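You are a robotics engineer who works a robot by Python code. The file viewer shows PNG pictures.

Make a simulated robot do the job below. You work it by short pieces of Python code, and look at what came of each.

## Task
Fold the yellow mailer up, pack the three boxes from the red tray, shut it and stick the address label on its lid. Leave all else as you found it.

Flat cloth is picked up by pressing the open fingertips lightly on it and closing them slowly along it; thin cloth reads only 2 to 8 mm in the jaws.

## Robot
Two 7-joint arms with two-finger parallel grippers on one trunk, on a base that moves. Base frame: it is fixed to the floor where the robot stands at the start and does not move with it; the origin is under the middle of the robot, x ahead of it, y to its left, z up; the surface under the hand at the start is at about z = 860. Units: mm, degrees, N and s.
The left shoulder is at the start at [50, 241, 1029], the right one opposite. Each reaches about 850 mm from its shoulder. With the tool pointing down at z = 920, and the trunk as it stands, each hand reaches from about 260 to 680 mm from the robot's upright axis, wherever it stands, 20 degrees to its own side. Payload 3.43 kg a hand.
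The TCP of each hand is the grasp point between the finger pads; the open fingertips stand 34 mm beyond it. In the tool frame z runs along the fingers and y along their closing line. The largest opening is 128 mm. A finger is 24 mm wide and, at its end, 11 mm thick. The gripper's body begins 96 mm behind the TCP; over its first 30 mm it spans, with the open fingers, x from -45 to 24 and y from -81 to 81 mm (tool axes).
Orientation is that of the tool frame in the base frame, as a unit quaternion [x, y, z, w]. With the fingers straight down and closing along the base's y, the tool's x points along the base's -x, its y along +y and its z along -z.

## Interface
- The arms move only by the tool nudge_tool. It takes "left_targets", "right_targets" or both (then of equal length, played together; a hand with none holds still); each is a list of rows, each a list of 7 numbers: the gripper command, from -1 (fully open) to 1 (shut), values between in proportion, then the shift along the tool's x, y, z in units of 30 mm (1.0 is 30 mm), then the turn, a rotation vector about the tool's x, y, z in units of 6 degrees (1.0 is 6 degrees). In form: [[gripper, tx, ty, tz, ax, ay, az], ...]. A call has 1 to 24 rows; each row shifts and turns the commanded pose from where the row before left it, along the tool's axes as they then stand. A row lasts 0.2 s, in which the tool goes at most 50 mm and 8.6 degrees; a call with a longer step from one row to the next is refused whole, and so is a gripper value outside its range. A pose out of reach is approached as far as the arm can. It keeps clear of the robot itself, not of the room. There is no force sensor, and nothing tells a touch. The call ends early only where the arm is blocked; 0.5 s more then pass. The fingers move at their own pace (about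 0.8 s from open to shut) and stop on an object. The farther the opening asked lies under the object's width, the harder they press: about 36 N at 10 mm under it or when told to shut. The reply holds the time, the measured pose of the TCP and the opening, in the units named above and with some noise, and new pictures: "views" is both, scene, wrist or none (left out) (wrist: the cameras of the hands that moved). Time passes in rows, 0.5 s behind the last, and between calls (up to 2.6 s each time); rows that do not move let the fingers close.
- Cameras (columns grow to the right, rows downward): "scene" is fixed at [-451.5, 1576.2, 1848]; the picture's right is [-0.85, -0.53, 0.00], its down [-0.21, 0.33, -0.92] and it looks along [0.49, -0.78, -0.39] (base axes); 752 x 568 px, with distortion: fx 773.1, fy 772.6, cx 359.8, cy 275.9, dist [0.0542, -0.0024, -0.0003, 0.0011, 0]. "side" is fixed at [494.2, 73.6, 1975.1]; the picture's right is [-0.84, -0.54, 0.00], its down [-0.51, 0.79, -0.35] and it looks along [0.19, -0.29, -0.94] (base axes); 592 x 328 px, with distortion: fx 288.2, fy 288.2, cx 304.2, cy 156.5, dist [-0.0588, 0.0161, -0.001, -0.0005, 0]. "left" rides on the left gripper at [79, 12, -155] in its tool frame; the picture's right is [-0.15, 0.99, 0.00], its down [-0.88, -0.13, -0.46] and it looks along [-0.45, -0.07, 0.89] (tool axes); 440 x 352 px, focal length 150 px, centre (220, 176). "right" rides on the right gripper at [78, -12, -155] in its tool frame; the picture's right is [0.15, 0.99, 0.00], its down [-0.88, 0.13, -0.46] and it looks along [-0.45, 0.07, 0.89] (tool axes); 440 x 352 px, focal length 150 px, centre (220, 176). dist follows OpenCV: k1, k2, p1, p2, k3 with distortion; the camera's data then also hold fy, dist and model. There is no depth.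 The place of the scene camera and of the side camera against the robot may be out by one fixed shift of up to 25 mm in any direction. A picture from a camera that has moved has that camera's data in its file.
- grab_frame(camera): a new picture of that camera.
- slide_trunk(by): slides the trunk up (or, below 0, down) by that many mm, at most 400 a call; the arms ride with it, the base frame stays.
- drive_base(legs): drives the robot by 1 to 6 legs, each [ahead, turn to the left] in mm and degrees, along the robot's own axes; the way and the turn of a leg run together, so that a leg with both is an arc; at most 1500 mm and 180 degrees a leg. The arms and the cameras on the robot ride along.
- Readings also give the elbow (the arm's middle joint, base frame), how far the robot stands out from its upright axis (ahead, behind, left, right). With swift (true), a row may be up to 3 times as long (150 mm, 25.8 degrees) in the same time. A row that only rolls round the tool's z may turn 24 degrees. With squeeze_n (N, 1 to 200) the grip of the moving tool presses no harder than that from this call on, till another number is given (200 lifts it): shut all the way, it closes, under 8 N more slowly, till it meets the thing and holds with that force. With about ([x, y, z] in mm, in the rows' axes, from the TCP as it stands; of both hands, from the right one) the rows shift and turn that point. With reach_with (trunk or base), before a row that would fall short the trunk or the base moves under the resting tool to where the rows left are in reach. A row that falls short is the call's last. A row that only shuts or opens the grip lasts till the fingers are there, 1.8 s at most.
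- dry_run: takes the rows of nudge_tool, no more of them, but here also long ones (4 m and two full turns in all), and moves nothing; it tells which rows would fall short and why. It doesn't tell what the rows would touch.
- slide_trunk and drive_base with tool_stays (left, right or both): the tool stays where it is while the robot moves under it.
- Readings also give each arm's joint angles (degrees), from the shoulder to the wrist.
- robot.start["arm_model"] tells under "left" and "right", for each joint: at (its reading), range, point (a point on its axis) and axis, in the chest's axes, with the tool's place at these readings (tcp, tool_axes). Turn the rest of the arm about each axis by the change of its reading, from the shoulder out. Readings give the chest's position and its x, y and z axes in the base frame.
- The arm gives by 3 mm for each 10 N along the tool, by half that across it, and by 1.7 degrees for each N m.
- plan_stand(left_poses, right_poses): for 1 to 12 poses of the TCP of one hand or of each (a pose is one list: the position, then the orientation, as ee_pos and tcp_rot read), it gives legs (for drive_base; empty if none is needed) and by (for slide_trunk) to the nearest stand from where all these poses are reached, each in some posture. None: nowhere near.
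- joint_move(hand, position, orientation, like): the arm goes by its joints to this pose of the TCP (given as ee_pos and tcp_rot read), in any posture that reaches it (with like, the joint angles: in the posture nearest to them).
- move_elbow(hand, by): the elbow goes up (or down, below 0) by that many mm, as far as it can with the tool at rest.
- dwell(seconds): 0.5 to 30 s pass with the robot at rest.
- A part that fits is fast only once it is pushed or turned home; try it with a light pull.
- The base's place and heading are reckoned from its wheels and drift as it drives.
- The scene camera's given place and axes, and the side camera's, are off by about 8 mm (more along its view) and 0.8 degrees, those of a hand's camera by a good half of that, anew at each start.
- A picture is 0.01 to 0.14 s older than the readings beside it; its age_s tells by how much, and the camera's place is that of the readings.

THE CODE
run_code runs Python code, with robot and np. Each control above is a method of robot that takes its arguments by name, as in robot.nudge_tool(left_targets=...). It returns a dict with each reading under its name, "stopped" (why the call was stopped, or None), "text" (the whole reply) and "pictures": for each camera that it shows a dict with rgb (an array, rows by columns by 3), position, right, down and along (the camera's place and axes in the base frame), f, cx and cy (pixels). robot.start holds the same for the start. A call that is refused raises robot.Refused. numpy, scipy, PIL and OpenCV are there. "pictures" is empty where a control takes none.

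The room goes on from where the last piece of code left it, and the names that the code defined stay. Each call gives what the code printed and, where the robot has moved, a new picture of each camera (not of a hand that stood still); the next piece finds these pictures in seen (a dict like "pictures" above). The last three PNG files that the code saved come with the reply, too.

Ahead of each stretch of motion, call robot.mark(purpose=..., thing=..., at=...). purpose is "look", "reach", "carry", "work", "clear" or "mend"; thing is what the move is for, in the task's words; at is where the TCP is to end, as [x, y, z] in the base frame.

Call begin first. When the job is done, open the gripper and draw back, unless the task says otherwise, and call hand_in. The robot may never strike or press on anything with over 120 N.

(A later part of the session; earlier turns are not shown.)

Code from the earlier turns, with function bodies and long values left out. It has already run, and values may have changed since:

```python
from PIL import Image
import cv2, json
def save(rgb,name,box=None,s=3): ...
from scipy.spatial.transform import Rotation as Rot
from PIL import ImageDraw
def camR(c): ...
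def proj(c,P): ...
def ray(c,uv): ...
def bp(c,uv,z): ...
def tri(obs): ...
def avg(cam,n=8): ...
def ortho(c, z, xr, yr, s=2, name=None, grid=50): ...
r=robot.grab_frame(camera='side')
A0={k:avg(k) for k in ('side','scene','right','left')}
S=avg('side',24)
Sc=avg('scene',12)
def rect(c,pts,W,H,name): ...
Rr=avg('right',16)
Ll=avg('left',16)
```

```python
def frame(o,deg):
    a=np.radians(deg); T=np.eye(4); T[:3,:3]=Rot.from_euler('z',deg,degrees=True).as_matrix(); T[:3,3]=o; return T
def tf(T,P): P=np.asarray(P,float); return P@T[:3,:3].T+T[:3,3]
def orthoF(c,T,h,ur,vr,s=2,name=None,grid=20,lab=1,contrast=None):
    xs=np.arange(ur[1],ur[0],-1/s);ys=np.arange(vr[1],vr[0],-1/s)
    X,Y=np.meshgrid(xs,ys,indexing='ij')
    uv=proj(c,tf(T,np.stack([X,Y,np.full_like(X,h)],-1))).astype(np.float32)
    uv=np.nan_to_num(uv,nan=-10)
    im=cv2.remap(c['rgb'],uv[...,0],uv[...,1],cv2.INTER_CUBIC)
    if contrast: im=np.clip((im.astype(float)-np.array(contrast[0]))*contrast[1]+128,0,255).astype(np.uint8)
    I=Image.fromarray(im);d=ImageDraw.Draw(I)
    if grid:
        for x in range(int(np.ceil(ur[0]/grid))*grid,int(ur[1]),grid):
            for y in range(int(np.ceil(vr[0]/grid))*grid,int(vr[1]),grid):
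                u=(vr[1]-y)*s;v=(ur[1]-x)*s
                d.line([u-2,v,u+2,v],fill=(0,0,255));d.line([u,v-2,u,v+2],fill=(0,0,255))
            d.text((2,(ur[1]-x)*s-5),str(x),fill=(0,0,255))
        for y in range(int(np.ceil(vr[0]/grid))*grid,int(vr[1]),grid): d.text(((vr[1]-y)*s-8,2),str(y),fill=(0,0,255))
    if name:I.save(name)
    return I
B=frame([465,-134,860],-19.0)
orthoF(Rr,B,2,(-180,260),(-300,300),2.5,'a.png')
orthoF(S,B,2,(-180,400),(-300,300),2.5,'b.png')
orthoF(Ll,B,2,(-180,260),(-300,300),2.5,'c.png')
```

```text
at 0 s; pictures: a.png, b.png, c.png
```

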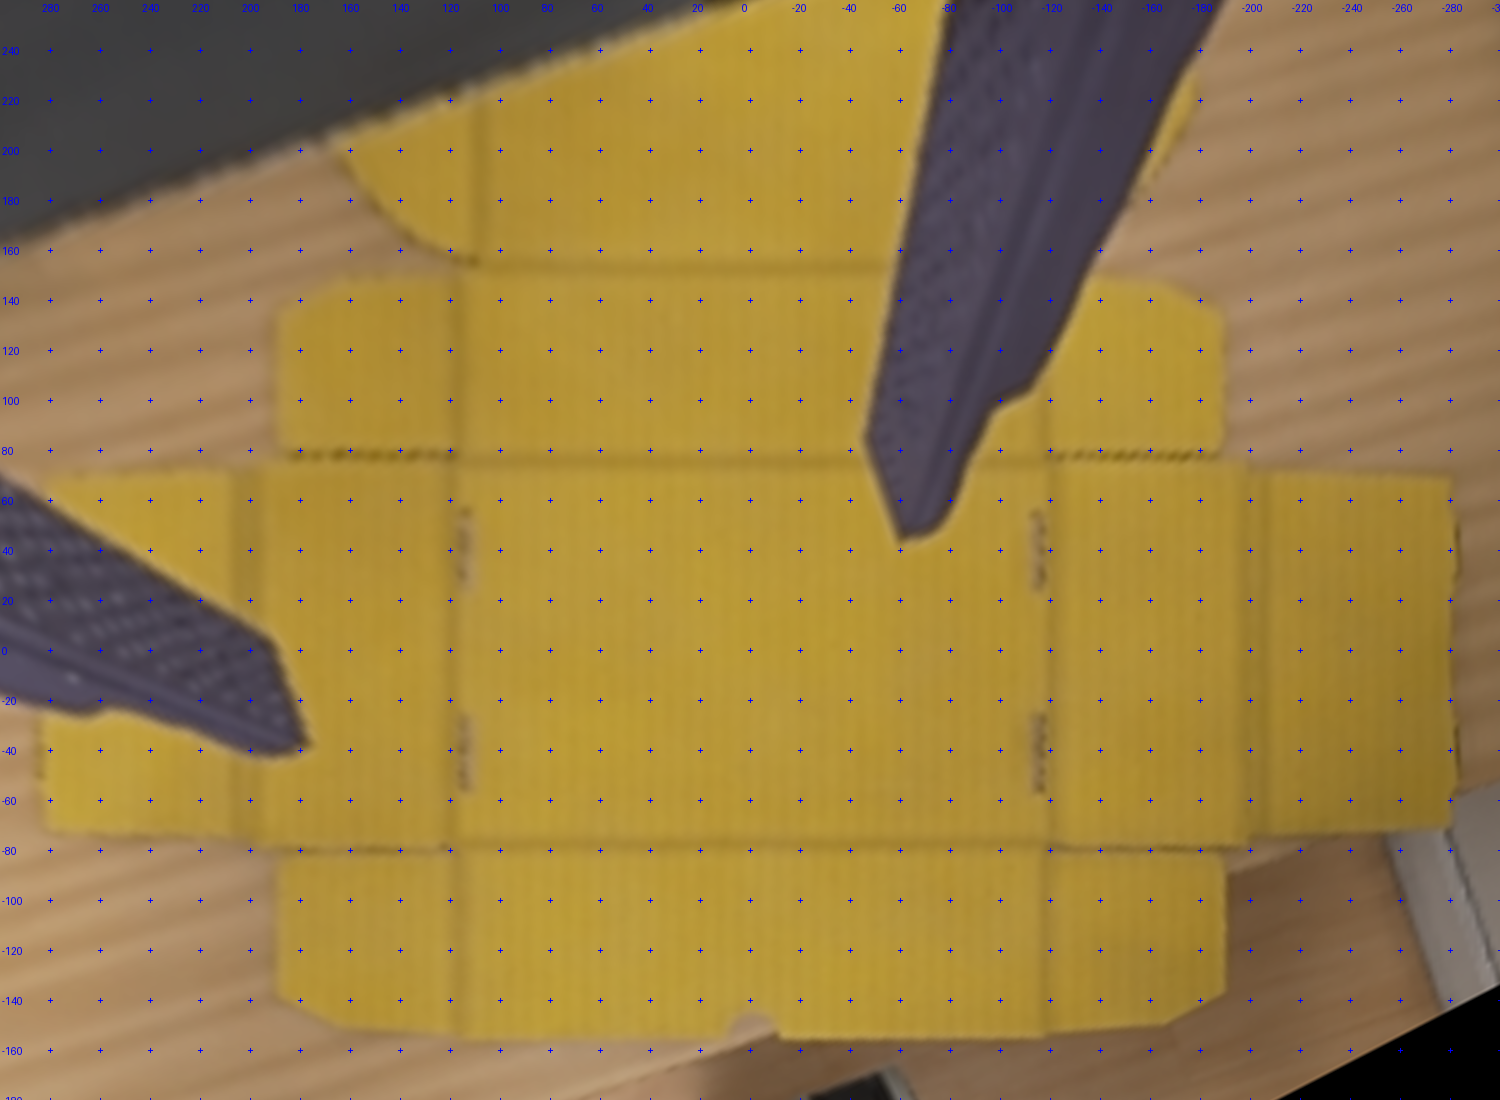

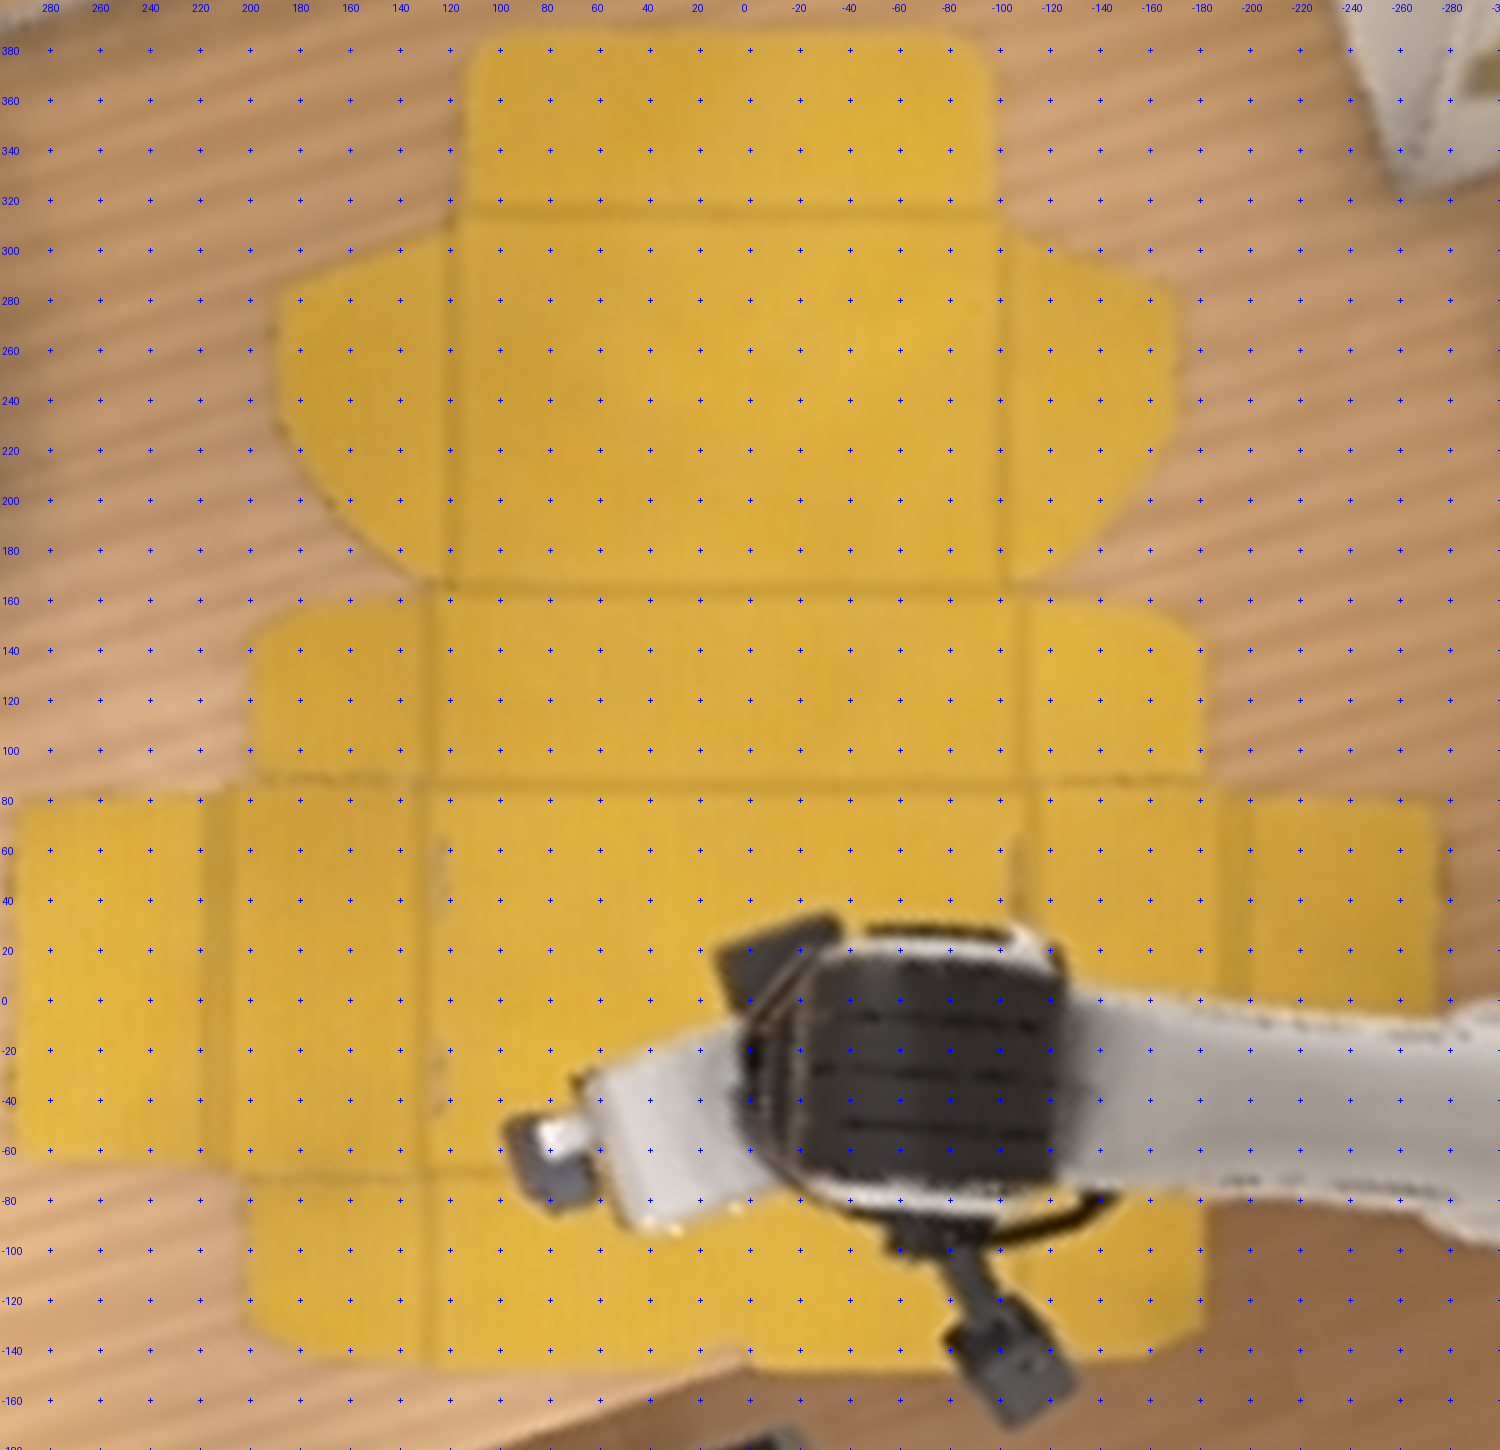

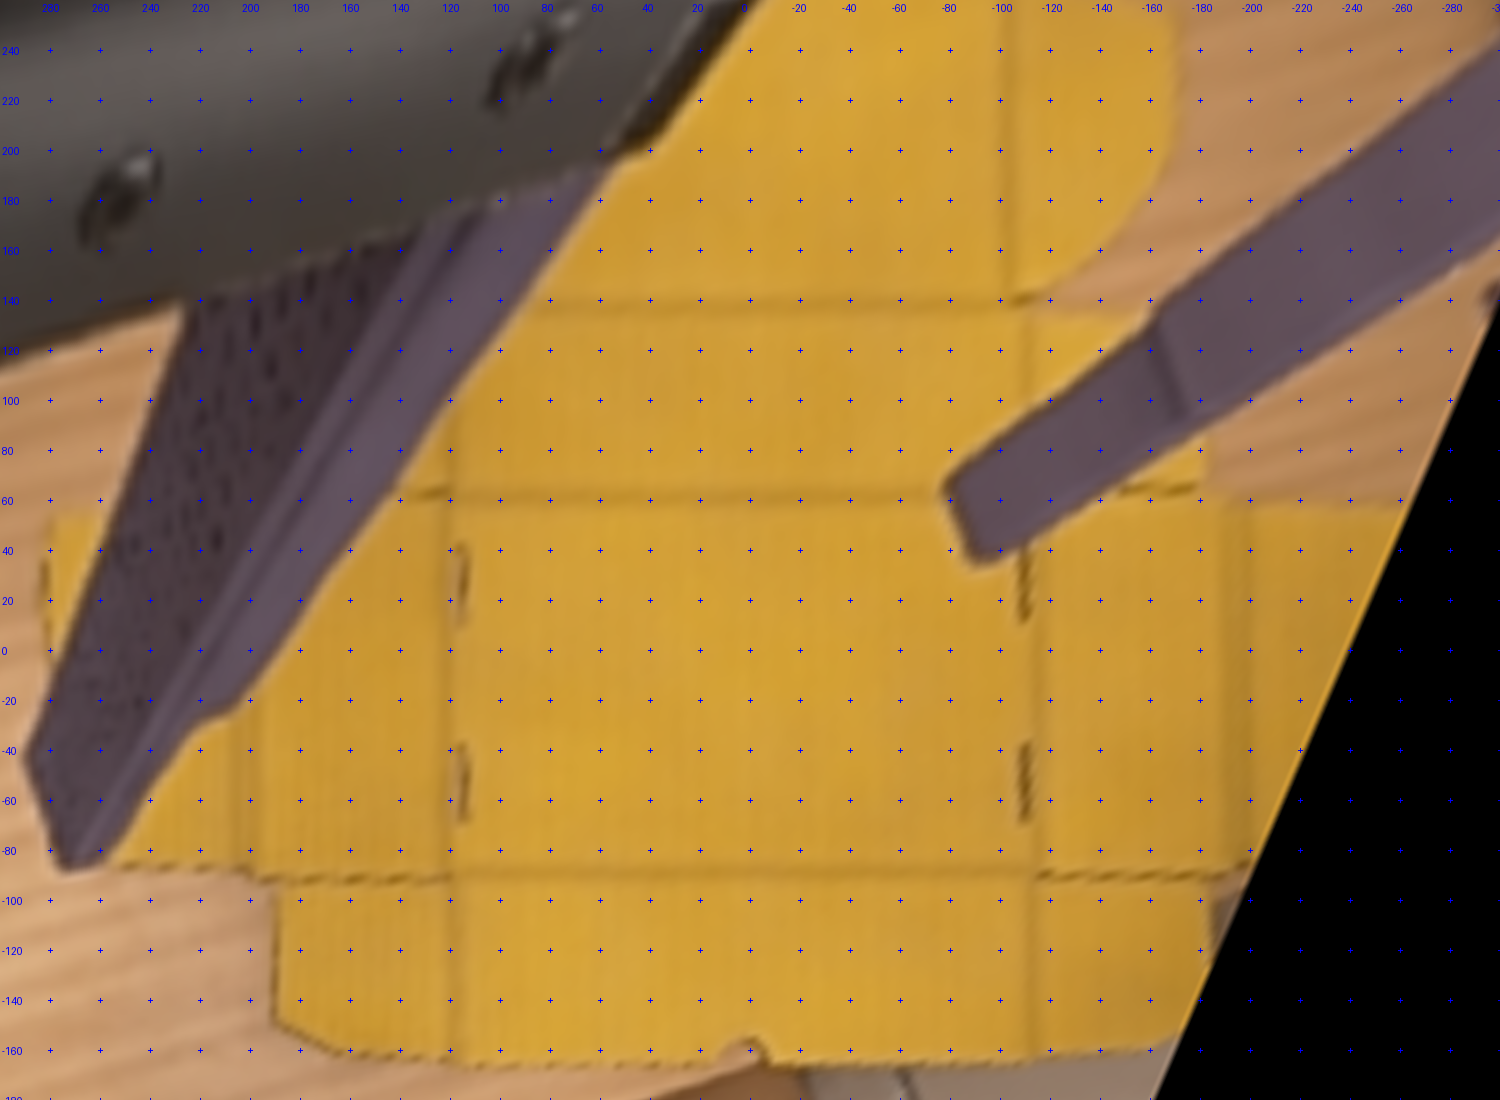

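```python
st=dict(robot.start)
def pose(r,h):
    T=np.eye(4);T[:3,:3]=Rot.from_quat(r[h+'_tcp_rot']).as_matrix();T[:3,3]=r[h+'_ee_pos'];return T
def camT(c):
    T=np.eye(4);T[:3,:3]=camR(c).T;T[:3,3]=c['position'];return T
for h,c in (('right',Rr),('left',Ll)):
    print(h,np.round(np.linalg.inv(pose(st,h))@camT(c),4))
def boxlines(lo,hi):
    L=[]
    for ax in range(3):
        o=[i for i in range(3) if i!=ax]
        for a in (lo[o[0]],hi[o[0]]):
            for b in (lo[o[1]],hi[o[1]]):
                p=np.zeros(3);p[o[0]]=a;p[o[1]]=b;q=p.copy();p[ax]=lo[ax];q[ax]=hi[ax];L.append(np.array([p,q]))
    return L
def handlines(T,w):
    L=[]
    for s in (1,-1):
        L+=boxlines([-12,s*w/2,-96],[12,s*(w/2+11),34])
    L+=boxlines([-45,-81,-126],[24,81,-96])
    return [tf(T,l) for l in L]
def overlay(c,lines,name,box=None,s=3,col=(255,0,0),lines2=None,ticks=True):
    im=Image.fromarray(c['rgb'])
    if box is None: box=(0,0,im.width,im.height)
    box=[int(b) for b in box]
    im=im.crop(box);im=im.resize((int(im.width*s),int(im.height*s)),Image.BICUBIC);d=ImageDraw.Draw(im)
    for LL,cc in ((lines,col),(lines2 or [],(0,255,255))):
      for l in LL:
        l=np.asarray(l,float)
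        P=np.concatenate([np.linspace(l[i],l[i+1],8) for i in range(len(l)-1)])
        uv=(proj(c,P)+0.5-np.array(box[:2]))*s
        for i in range(len(uv)-1):
            if np.isfinite(uv[i:i+2]).all() and np.abs(uv[i:i+2]).max()<1e4: d.line([*uv[i],*uv[i+1]],fill=cc)
    if ticks:
        stp=10 if s>=5 else 20
        for x in range((box[0]//stp+1)*stp,box[2],stp): d.line([(x+.5-box[0])*s,0,(x+.5-box[0])*s,6],fill=(0,0,255)); d.text(((x+.5-box[0])*s-8,7),str(x),fill=(0,0,255))
        for y in range((box[1]//stp+1)*stp,box[3],stp): d.line([0,(y+.5-box[1])*s,6,(y+.5-box[1])*s],fill=(0,0,255)); d.text((8,(y+.5-box[1])*s-5),str(y),fill=(0,0,255))
    if name: im.save(name)
    return im
overlay(Rr,handlines(pose(st,'right'),127.9),'a.png',(50,130,390,290),4.5)
overlay(Ll,handlines(pose(st,'left'),127.9),'b.png',(60,120,400,280),4.5)
overlay(Sc,handlines(pose(st,'left'),127.9)+handlines(pose(st,'right'),127.9),'c.png',(290,190,450,340),8)
```

```text
right [[ 1.449e-01 -8.809e-01 -4.507e-01  7.560e+01]
 [ 9.894e-01  1.284e-01  6.720e-02 -1.010e+01]
 [-1.400e-03 -4.557e-01  8.902e-01 -1.556e+02]
 [ 0.000e+00  0.000e+00  0.000e+00  1.000e+00]]
left [[-1.470e-01 -8.804e-01 -4.508e-01  7.980e+01]
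 [ 9.891e-01 -1.304e-01 -6.780e-02  1.260e+01]
 [ 9.000e-04 -4.559e-01  8.900e-01 -1.555e+02]
 [ 0.000e+00  0.000e+00  0.000e+00  1.000e+00]]
at 0 s; pictures: a.png, b.png, c.png
```

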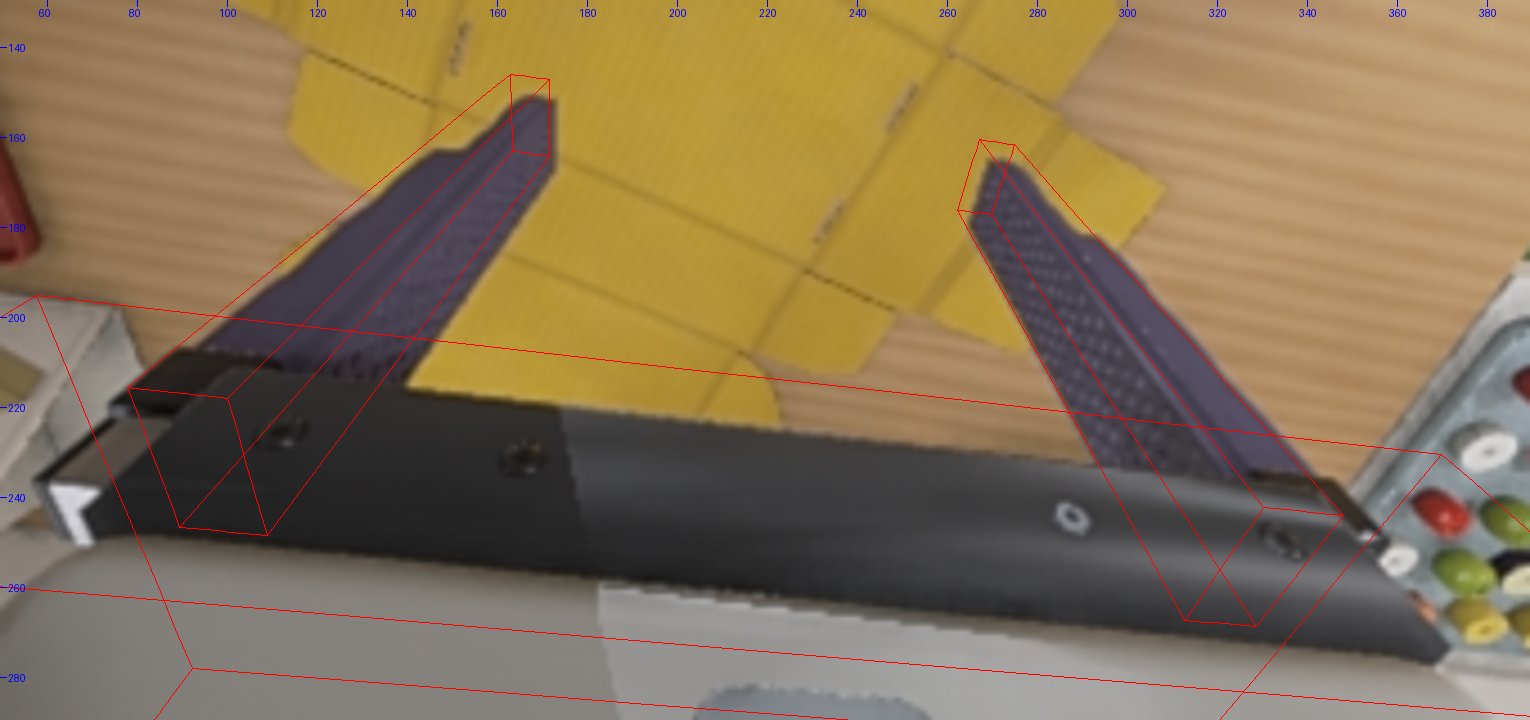

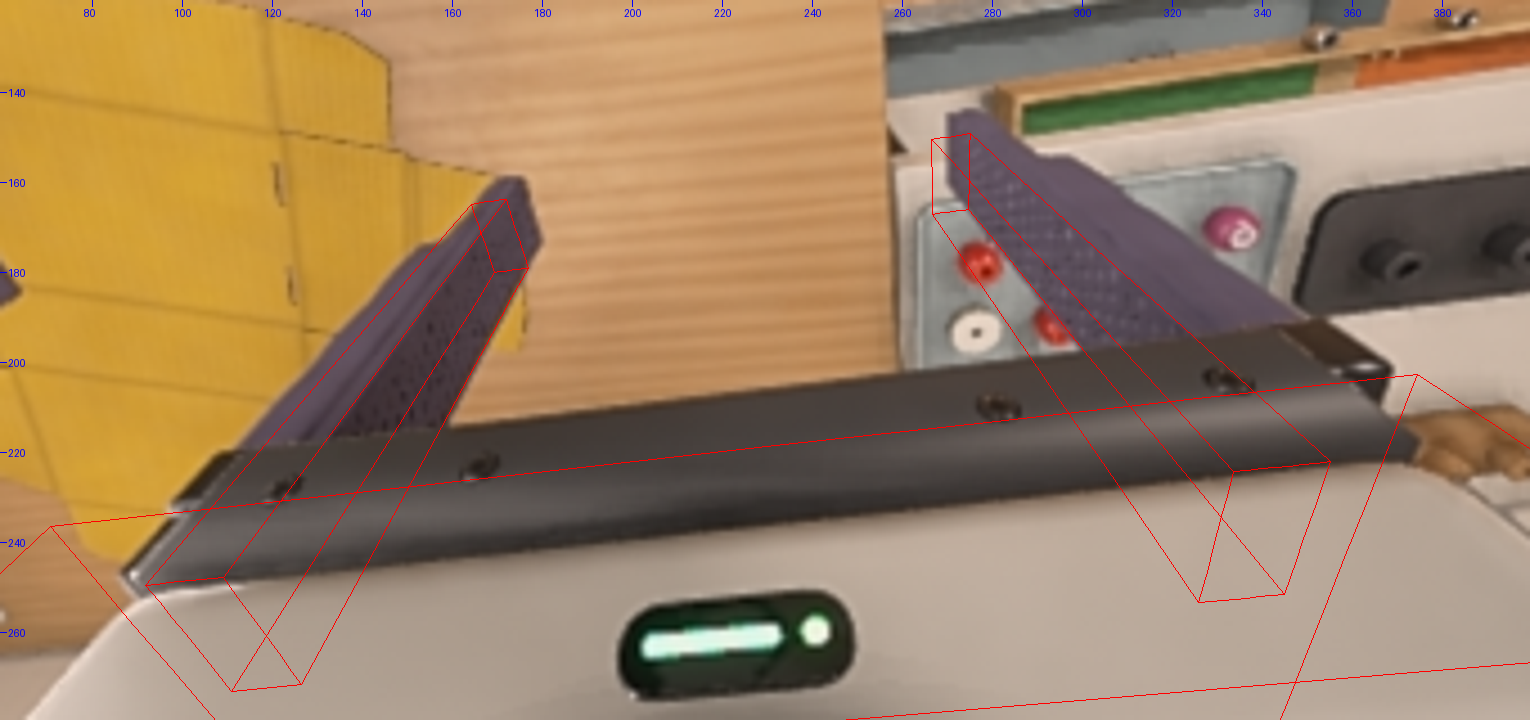

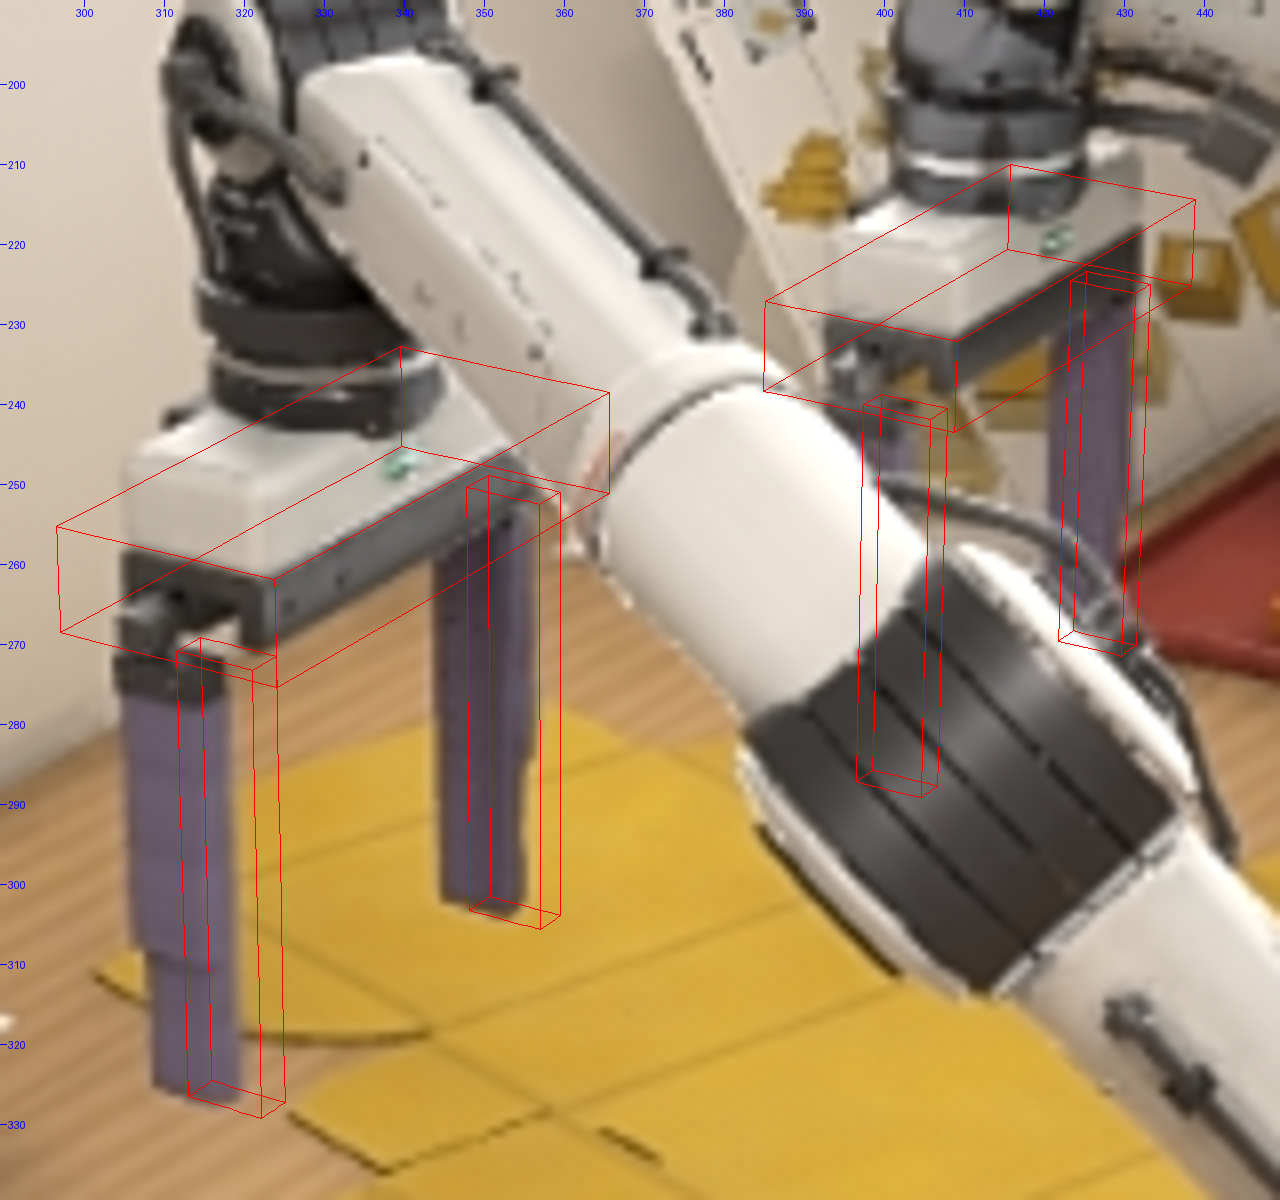

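```python
from scipy.optimize import least_squares
from scipy.ndimage import map_coordinates, gaussian_filter1d
CAL={k:np.zeros(6) for k in ('side','scene','left','right')}   # shift (cam axes), rotvec deg (cam axes)
def cal(c,name,p=None):
    p=CAL[name] if p is None else p
    R=camR(c).T; U,_,Vt=np.linalg.svd(R);R=U@Vt
    c2=dict(c); c2['position']=c['position']+R@p[:3]
    R2=R@Rot.from_rotvec(np.radians(p[3:])).as_matrix()
    c2['right'],c2['down'],c2['along']=R2.T
    return c2
def samp(c,P):
    uv=proj(c,P); ok=np.isfinite(uv).all(-1)&(uv[...,0]>1)&(uv[...,0]<c['rgb'].shape[1]-2)&(uv[...,1]>1)&(uv[...,1]<c['rgb'].shape[0]-2)
    uv=np.nan_to_num(uv)
    return np.stack([map_coordinates(c['rgb'][...,i].astype(float),[uv[...,1],uv[...,0]],order=1) for i in range(3)],-1),ok
def isyel(col): return (col[...,2]<0.47*col[...,0])&(col[...,1]>0.66*col[...,0])&(col[...,0]>70)
def ridge(c,T,axis,val,t0,t1,h=2,wid=9,sig=1.2):
    # dark line near coordinate[axis]=val, for other coordinate in t0..t1
    d=np.arange(-wid-5,wid+5.01,0.25); t=np.linspace(t0,t1,15)
    D,Tt=np.meshgrid(d,t);P=np.zeros(D.shape+(3,));P[...,axis]=val+D;P[...,1-axis]=Tt;P[...,2]=h
    col,ok=samp(c,tf(T,P))
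    if not ok.all() or isyel(col).mean()<0.995: return None
    g=col[...,:2].mean((0,2))
    r=gaussian_filter1d(g,sig*4,mode='nearest')-gaussian_filter1d(g,sig*10,mode='nearest')
    m=np.abs(d)<=wid; i=np.argmin(np.where(m,r,99))
    if r[i]>-1.5 or abs(d[i])>=wid: return None
    p=np.zeros(3);p[axis]=val+d[i];p[1-axis]=(t0+t1)/2;p[2]=h
    return proj(c,tf(T,p))
DIM=dict(a=76,b=120,c=117,lid=153,e=109,tuck=302,top=201)
def creases(D):
    L=[]
    for s in (1,-1):
        for t in range(-100,100,25): L.append((0,s,'a',t,t+25,1.2))
        for t in ((-20,0),(0,20),(60,70),(-70,-60)): L.append((1,s,'b',*t,1.2))
        for t in ((85,110),(110,140),(-110,-85),(-140,-110)): L.append((1,s,'c',*t,1.2))
        for t in range(175,285,27): L.append((1,s,'e',t,t+27,1.2))
        for t in range(-60,60,30): L.append((1,s,'top',t,t+30,3))
    for t in range(-100,100,25):
        L.append((0,1,'lid',t,t+25,1.2));L.append((0,1,'tuck',t*.9,(t+25)*.9,1.2))
    return L
OBS=[]
raw0={'side':S,'scene':Sc,'right':Rr,'left':Ll}
offs={'side':(9,9),'scene':(12,-14),'right':(-1,0),'left':(-14,3)}
for n,c in raw0.items():
    T=B@frame([*offs[n],0],0);k=0
    for ax,s,key,t0,t1,sig in creases(DIM):
        uv=ridge(c,T,ax,s*DIM[key],t0,t1,sig=sig,wid=7)
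        if uv is not None: OBS.append((n,c,uv,ax,s,key,0));k+=1
    print(n,k)
def px(box,s,X,Y): return np.array([box[0]+X/s-.5,box[1]+Y/s-.5])
FO=[]  # (cam name, cam, hand pose, kind, data, uv)
TR,TL=pose(st,'right'),pose(st,'left')
def addfing(n,c,T,box,s,pts,lines,screws):
    for p,xy in pts: FO.append((n,c,T,'p',np.array(p,float),px(box,s,*xy)))
    for p,xy in lines: FO.append((n,c,T,'l',np.array(p,float),px(box,s,*xy)))
    for i,xy in enumerate(screws): FO.append((n,c,T,'s',i,px(box,s,*xy)))
addfing('right',Rr,TR,(50,130),4.5,[((11,-64,34),(556,101)),((-11,-64,34),(556,172)),((11,64,34),(988,160)),((-11,64,34),(969,222))],[((-12,-64),(406,386)),((-12,64),(1097,464))],[(283,432),(522,458),(1072,517),(1285,540)])
addfing('left',Ll,TL,(60,120),4.5,[((11,-64,34),(525,177)),((-11,-64,34),(543,240)),((11,64,34),(947,115)),((-11,64,34),(948,185))],[((-12,-64),(448,426)),((-12,64),(1080,347))],[(285,488),(480,465),(998,407),(1228,380)])
addfing('scene',Sc,TL,(290,190),8,[((-11,74,34),(153,1086)),((11,64,34),(240,1097)),((-11,-64,34),(441,901)),((11,-74,34),(526,906))],[],[])
keys=list(DIM)
def unpack(x,nb=1):
    C={n:x[6*i:6*i+6] for i,n in enumerate(('side','scene','left','right'))}
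    D=dict(zip(keys,x[24:31])); g=x[31:37]; z=x[37]; Bs=[frame([x[38+3*i],x[39+3*i],z],x[40+3*i]) for i in range(nb)]
    return C,D,g,z,Bs
def res(x,nb=1,zprior=(860,5)):
    C,D,g,z,Bs=unpack(x,nb);r=[];cache={}
    def cc(n,c):
        if id(c) not in cache: cache[id(c)]=cal(c,n,C[n])
        return cache[id(c)]
    for n,c,uv,ax,s,key,ib in OBS:
        c2=cc(n,c); p=tf(np.linalg.inv(Bs[ib]),bp(c2,uv,z+2)); q=p.copy();q[ax]=s*D[key];q2=q.copy();q2[1-ax]+=5
        a,b=proj(c2,tf(Bs[ib],[q,q2]));t=(b-a)/np.linalg.norm(b-a)
        r.append((t[0]*(uv-a)[1]-t[1]*(uv-a)[0])/0.3)
    for n,c,T,kind,d,uv in FO:
        c2=cc(n,c)
        if kind=='p':
            d=d.copy(); d[0]=np.sign(d[0])*g[4] if abs(d[0])==11 else d[0]
            r+=list((proj(c2,tf(T,d))-uv)/0.5)
        elif kind=='s': r+=list((proj(c2,tf(T,[g[0],[-g[1],-g[2],g[2],g[1]][d],g[3]]))-uv)/0.5)
        else:
            a,b=proj(c2,tf(T,[[-g[5],d[1],30],[-g[5],d[1],-50]]));t=(b-a)/np.linalg.norm(b-a); r.append((t[0]*(uv-a)[1]-t[1]*(uv-a)[0])/0.7)
    for n in C: r+=list(C[n]/(np.array([12,12,14,.6,.6,.6]) if n in('side','scene') else np.array([3,3,3,.35,.35,.35])))
    r+=[(z-zprior[0])/zprior[1],(g[4]-11)/1,(g[5]-12.5)/1.5]
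    return np.array(r)
x0=np.r_[np.zeros(24),[DIM[k] for k in keys],[22,58,33,-105,11,12],860,465,-134,-19]
sol=least_squares(res,x0,loss='soft_l1')
C,D,g,z,Bs=unpack(sol.x);np.set_printoptions(precision=2,suppress=True,linewidth=160)
sd=np.sqrt(np.diag(np.linalg.inv(sol.jac.T@sol.jac)))
print(C,D,g,z,sol.x[38:],sol.cost,len(sol.fun));print(sd)
print(res(sol.x)[len(OBS):])
```

```text
side 49
scene 21
right 39
left 42
{'side': array([11.75, -0.66, 15.1 , -0.23,  0.45, -0.21]), 'scene': array([32.11, -6.1 , -1.1 , -0.3 , -0.73,  0.17]), 'left': array([-5.22,  7.76, -1.44, -0.08, -0.  ,  0.2 ]), 'right': array([-1.25, -4.78,  1.01,  0.07, -0.31, -0.08])} {'a': np.float64(76.14667008969803), 'b': np.float64(119.82127290434526), 'c': np.float64(116.94140350311444), 'lid': np.float64(153.51248340302706), 'e': np.float64(108.85626445663021), 'tuck': np.float64(302.1655249502809), 'top': np.float64(201.67245303386267)} [  23.4    51.98   28.59 -103.99   10.96   11.63] 858.4446937621976 [ 459.49 -138.24  -19.07] 24.298300862840893 222
[10.32  8.3   3.65  0.42  0.52  0.22  6.69  4.64  8.06  0.13  0.21  0.18  0.25  0.58  0.78  0.13  0.07  0.09  0.58  0.66  0.77  0.18  0.17  0.13  0.26  0.32
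  0.34  0.54  0.5   1.15  0.55  1.6   1.47  0.83  1.65  0.27  0.64  1.06  0.92  0.79  0.15]
[ 0.2  -0.45  0.11 -1.25 -0.08 -0.1  -0.67  0.7  -0.07  0.08 -0.57  0.44  0.74  0.25  0.66 -0.16 -0.92 -0.55  0.16  0.04  0.72  0.28  0.38  0.16 -0.11 -0.22
  0.08 -0.48 -0.5   0.47  0.34  0.49  0.36 -0.56 -0.3  -0.4   0.61  0.27  0.83 -1.16 -0.09 -0.14 -0.58 -0.24  0.98 -0.06  1.08 -0.39  0.75 -0.35  2.68 -0.51
 -0.08 -0.5  -1.22  0.29 -1.74  2.59 -0.48 -0.24 -0.    0.57 -0.42 -1.59  0.34  0.21 -0.87 -0.22 -0.31 -0.04 -0.58]
at 0 s; pictures: none, as the robot has not moved
```

```python
for n in C: CAL[n]=C[n].copy()
ZT=858.5; B=frame([459.5,-138.2,ZT],-19.07); B0=B.copy()
cS,cSc,cR,cL=[cal(c,n) for n,c in (('side',S),('scene',Sc),('right',Rr),('left',Ll))]
overlay(cS,[],'a.png',(340,65,440,160),12)
overlay(cS,[],'b.png',(190,205,260,265),14)
overlay(cSc,[],'c.png',(220,295,300,360),14)
```

```text
at 0 s; pictures: a.png, b.png, c.png
```

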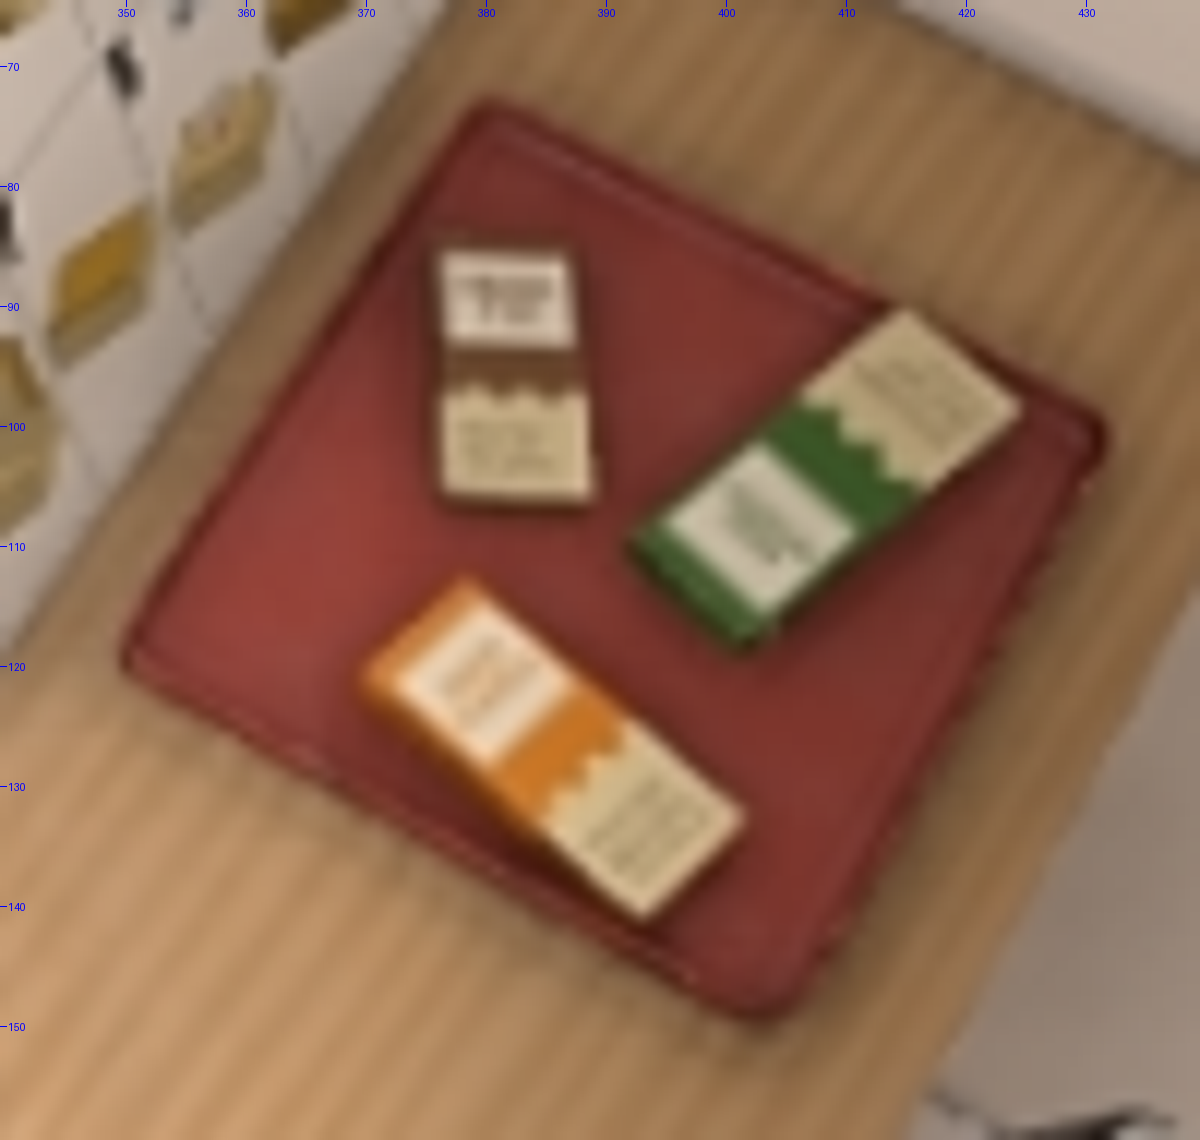

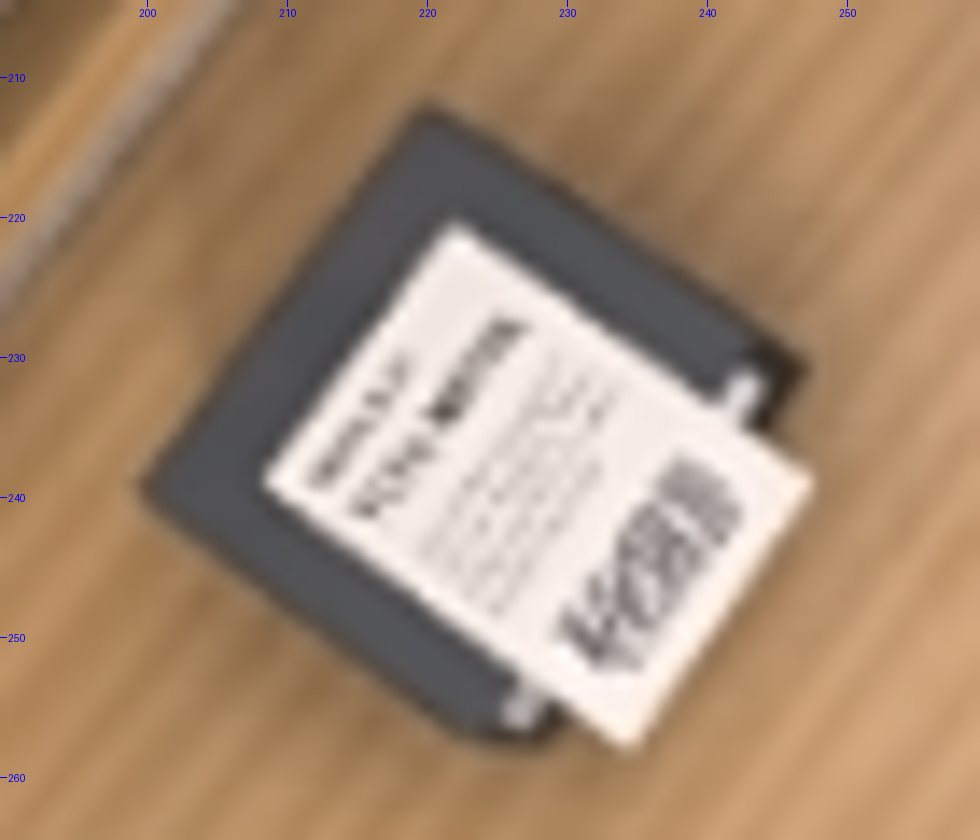

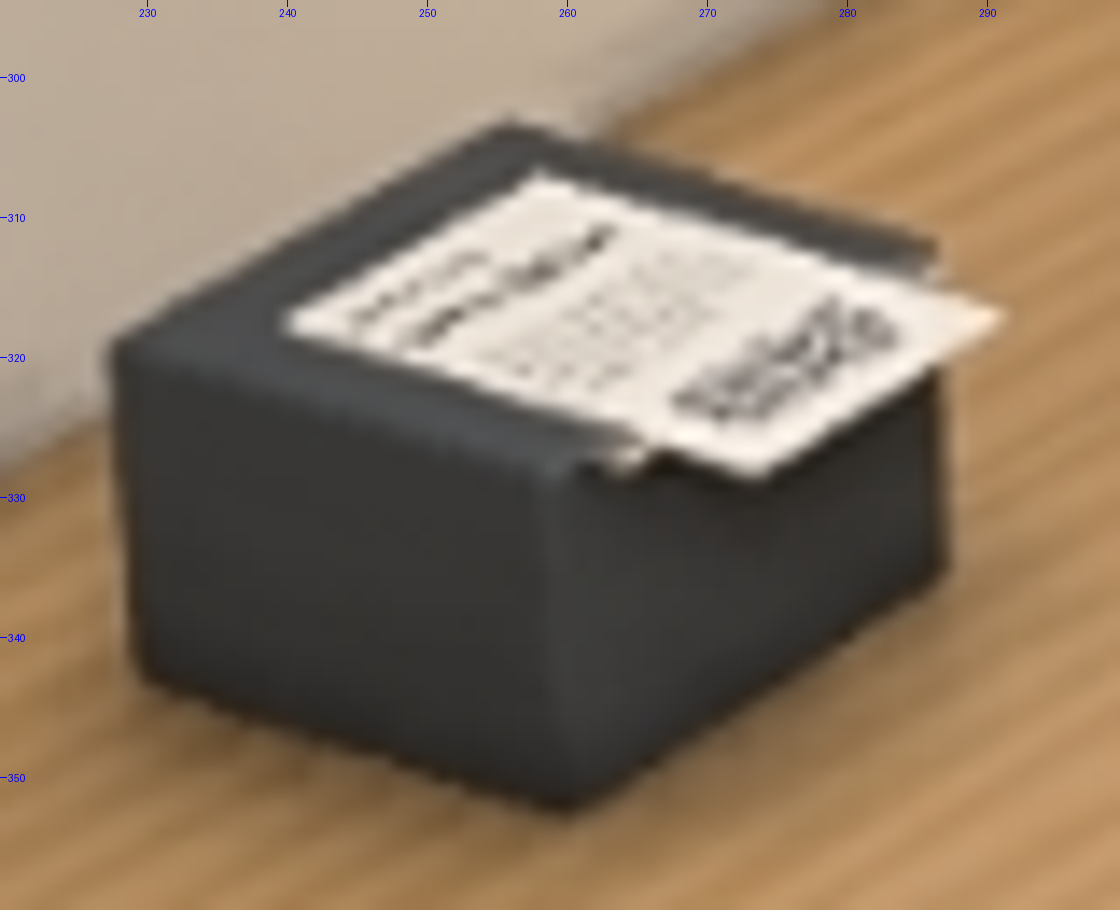

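```python
overlay(cSc,[],'a.png',(425,232,525,292),14)
overlay(cR,[],'b.png',(0,65,70,195),9)
overlay(cSc,[],'c.png',(0,40,500,260),3)
```

```text
at 0 s; pictures: a.png, b.png, c.png
```

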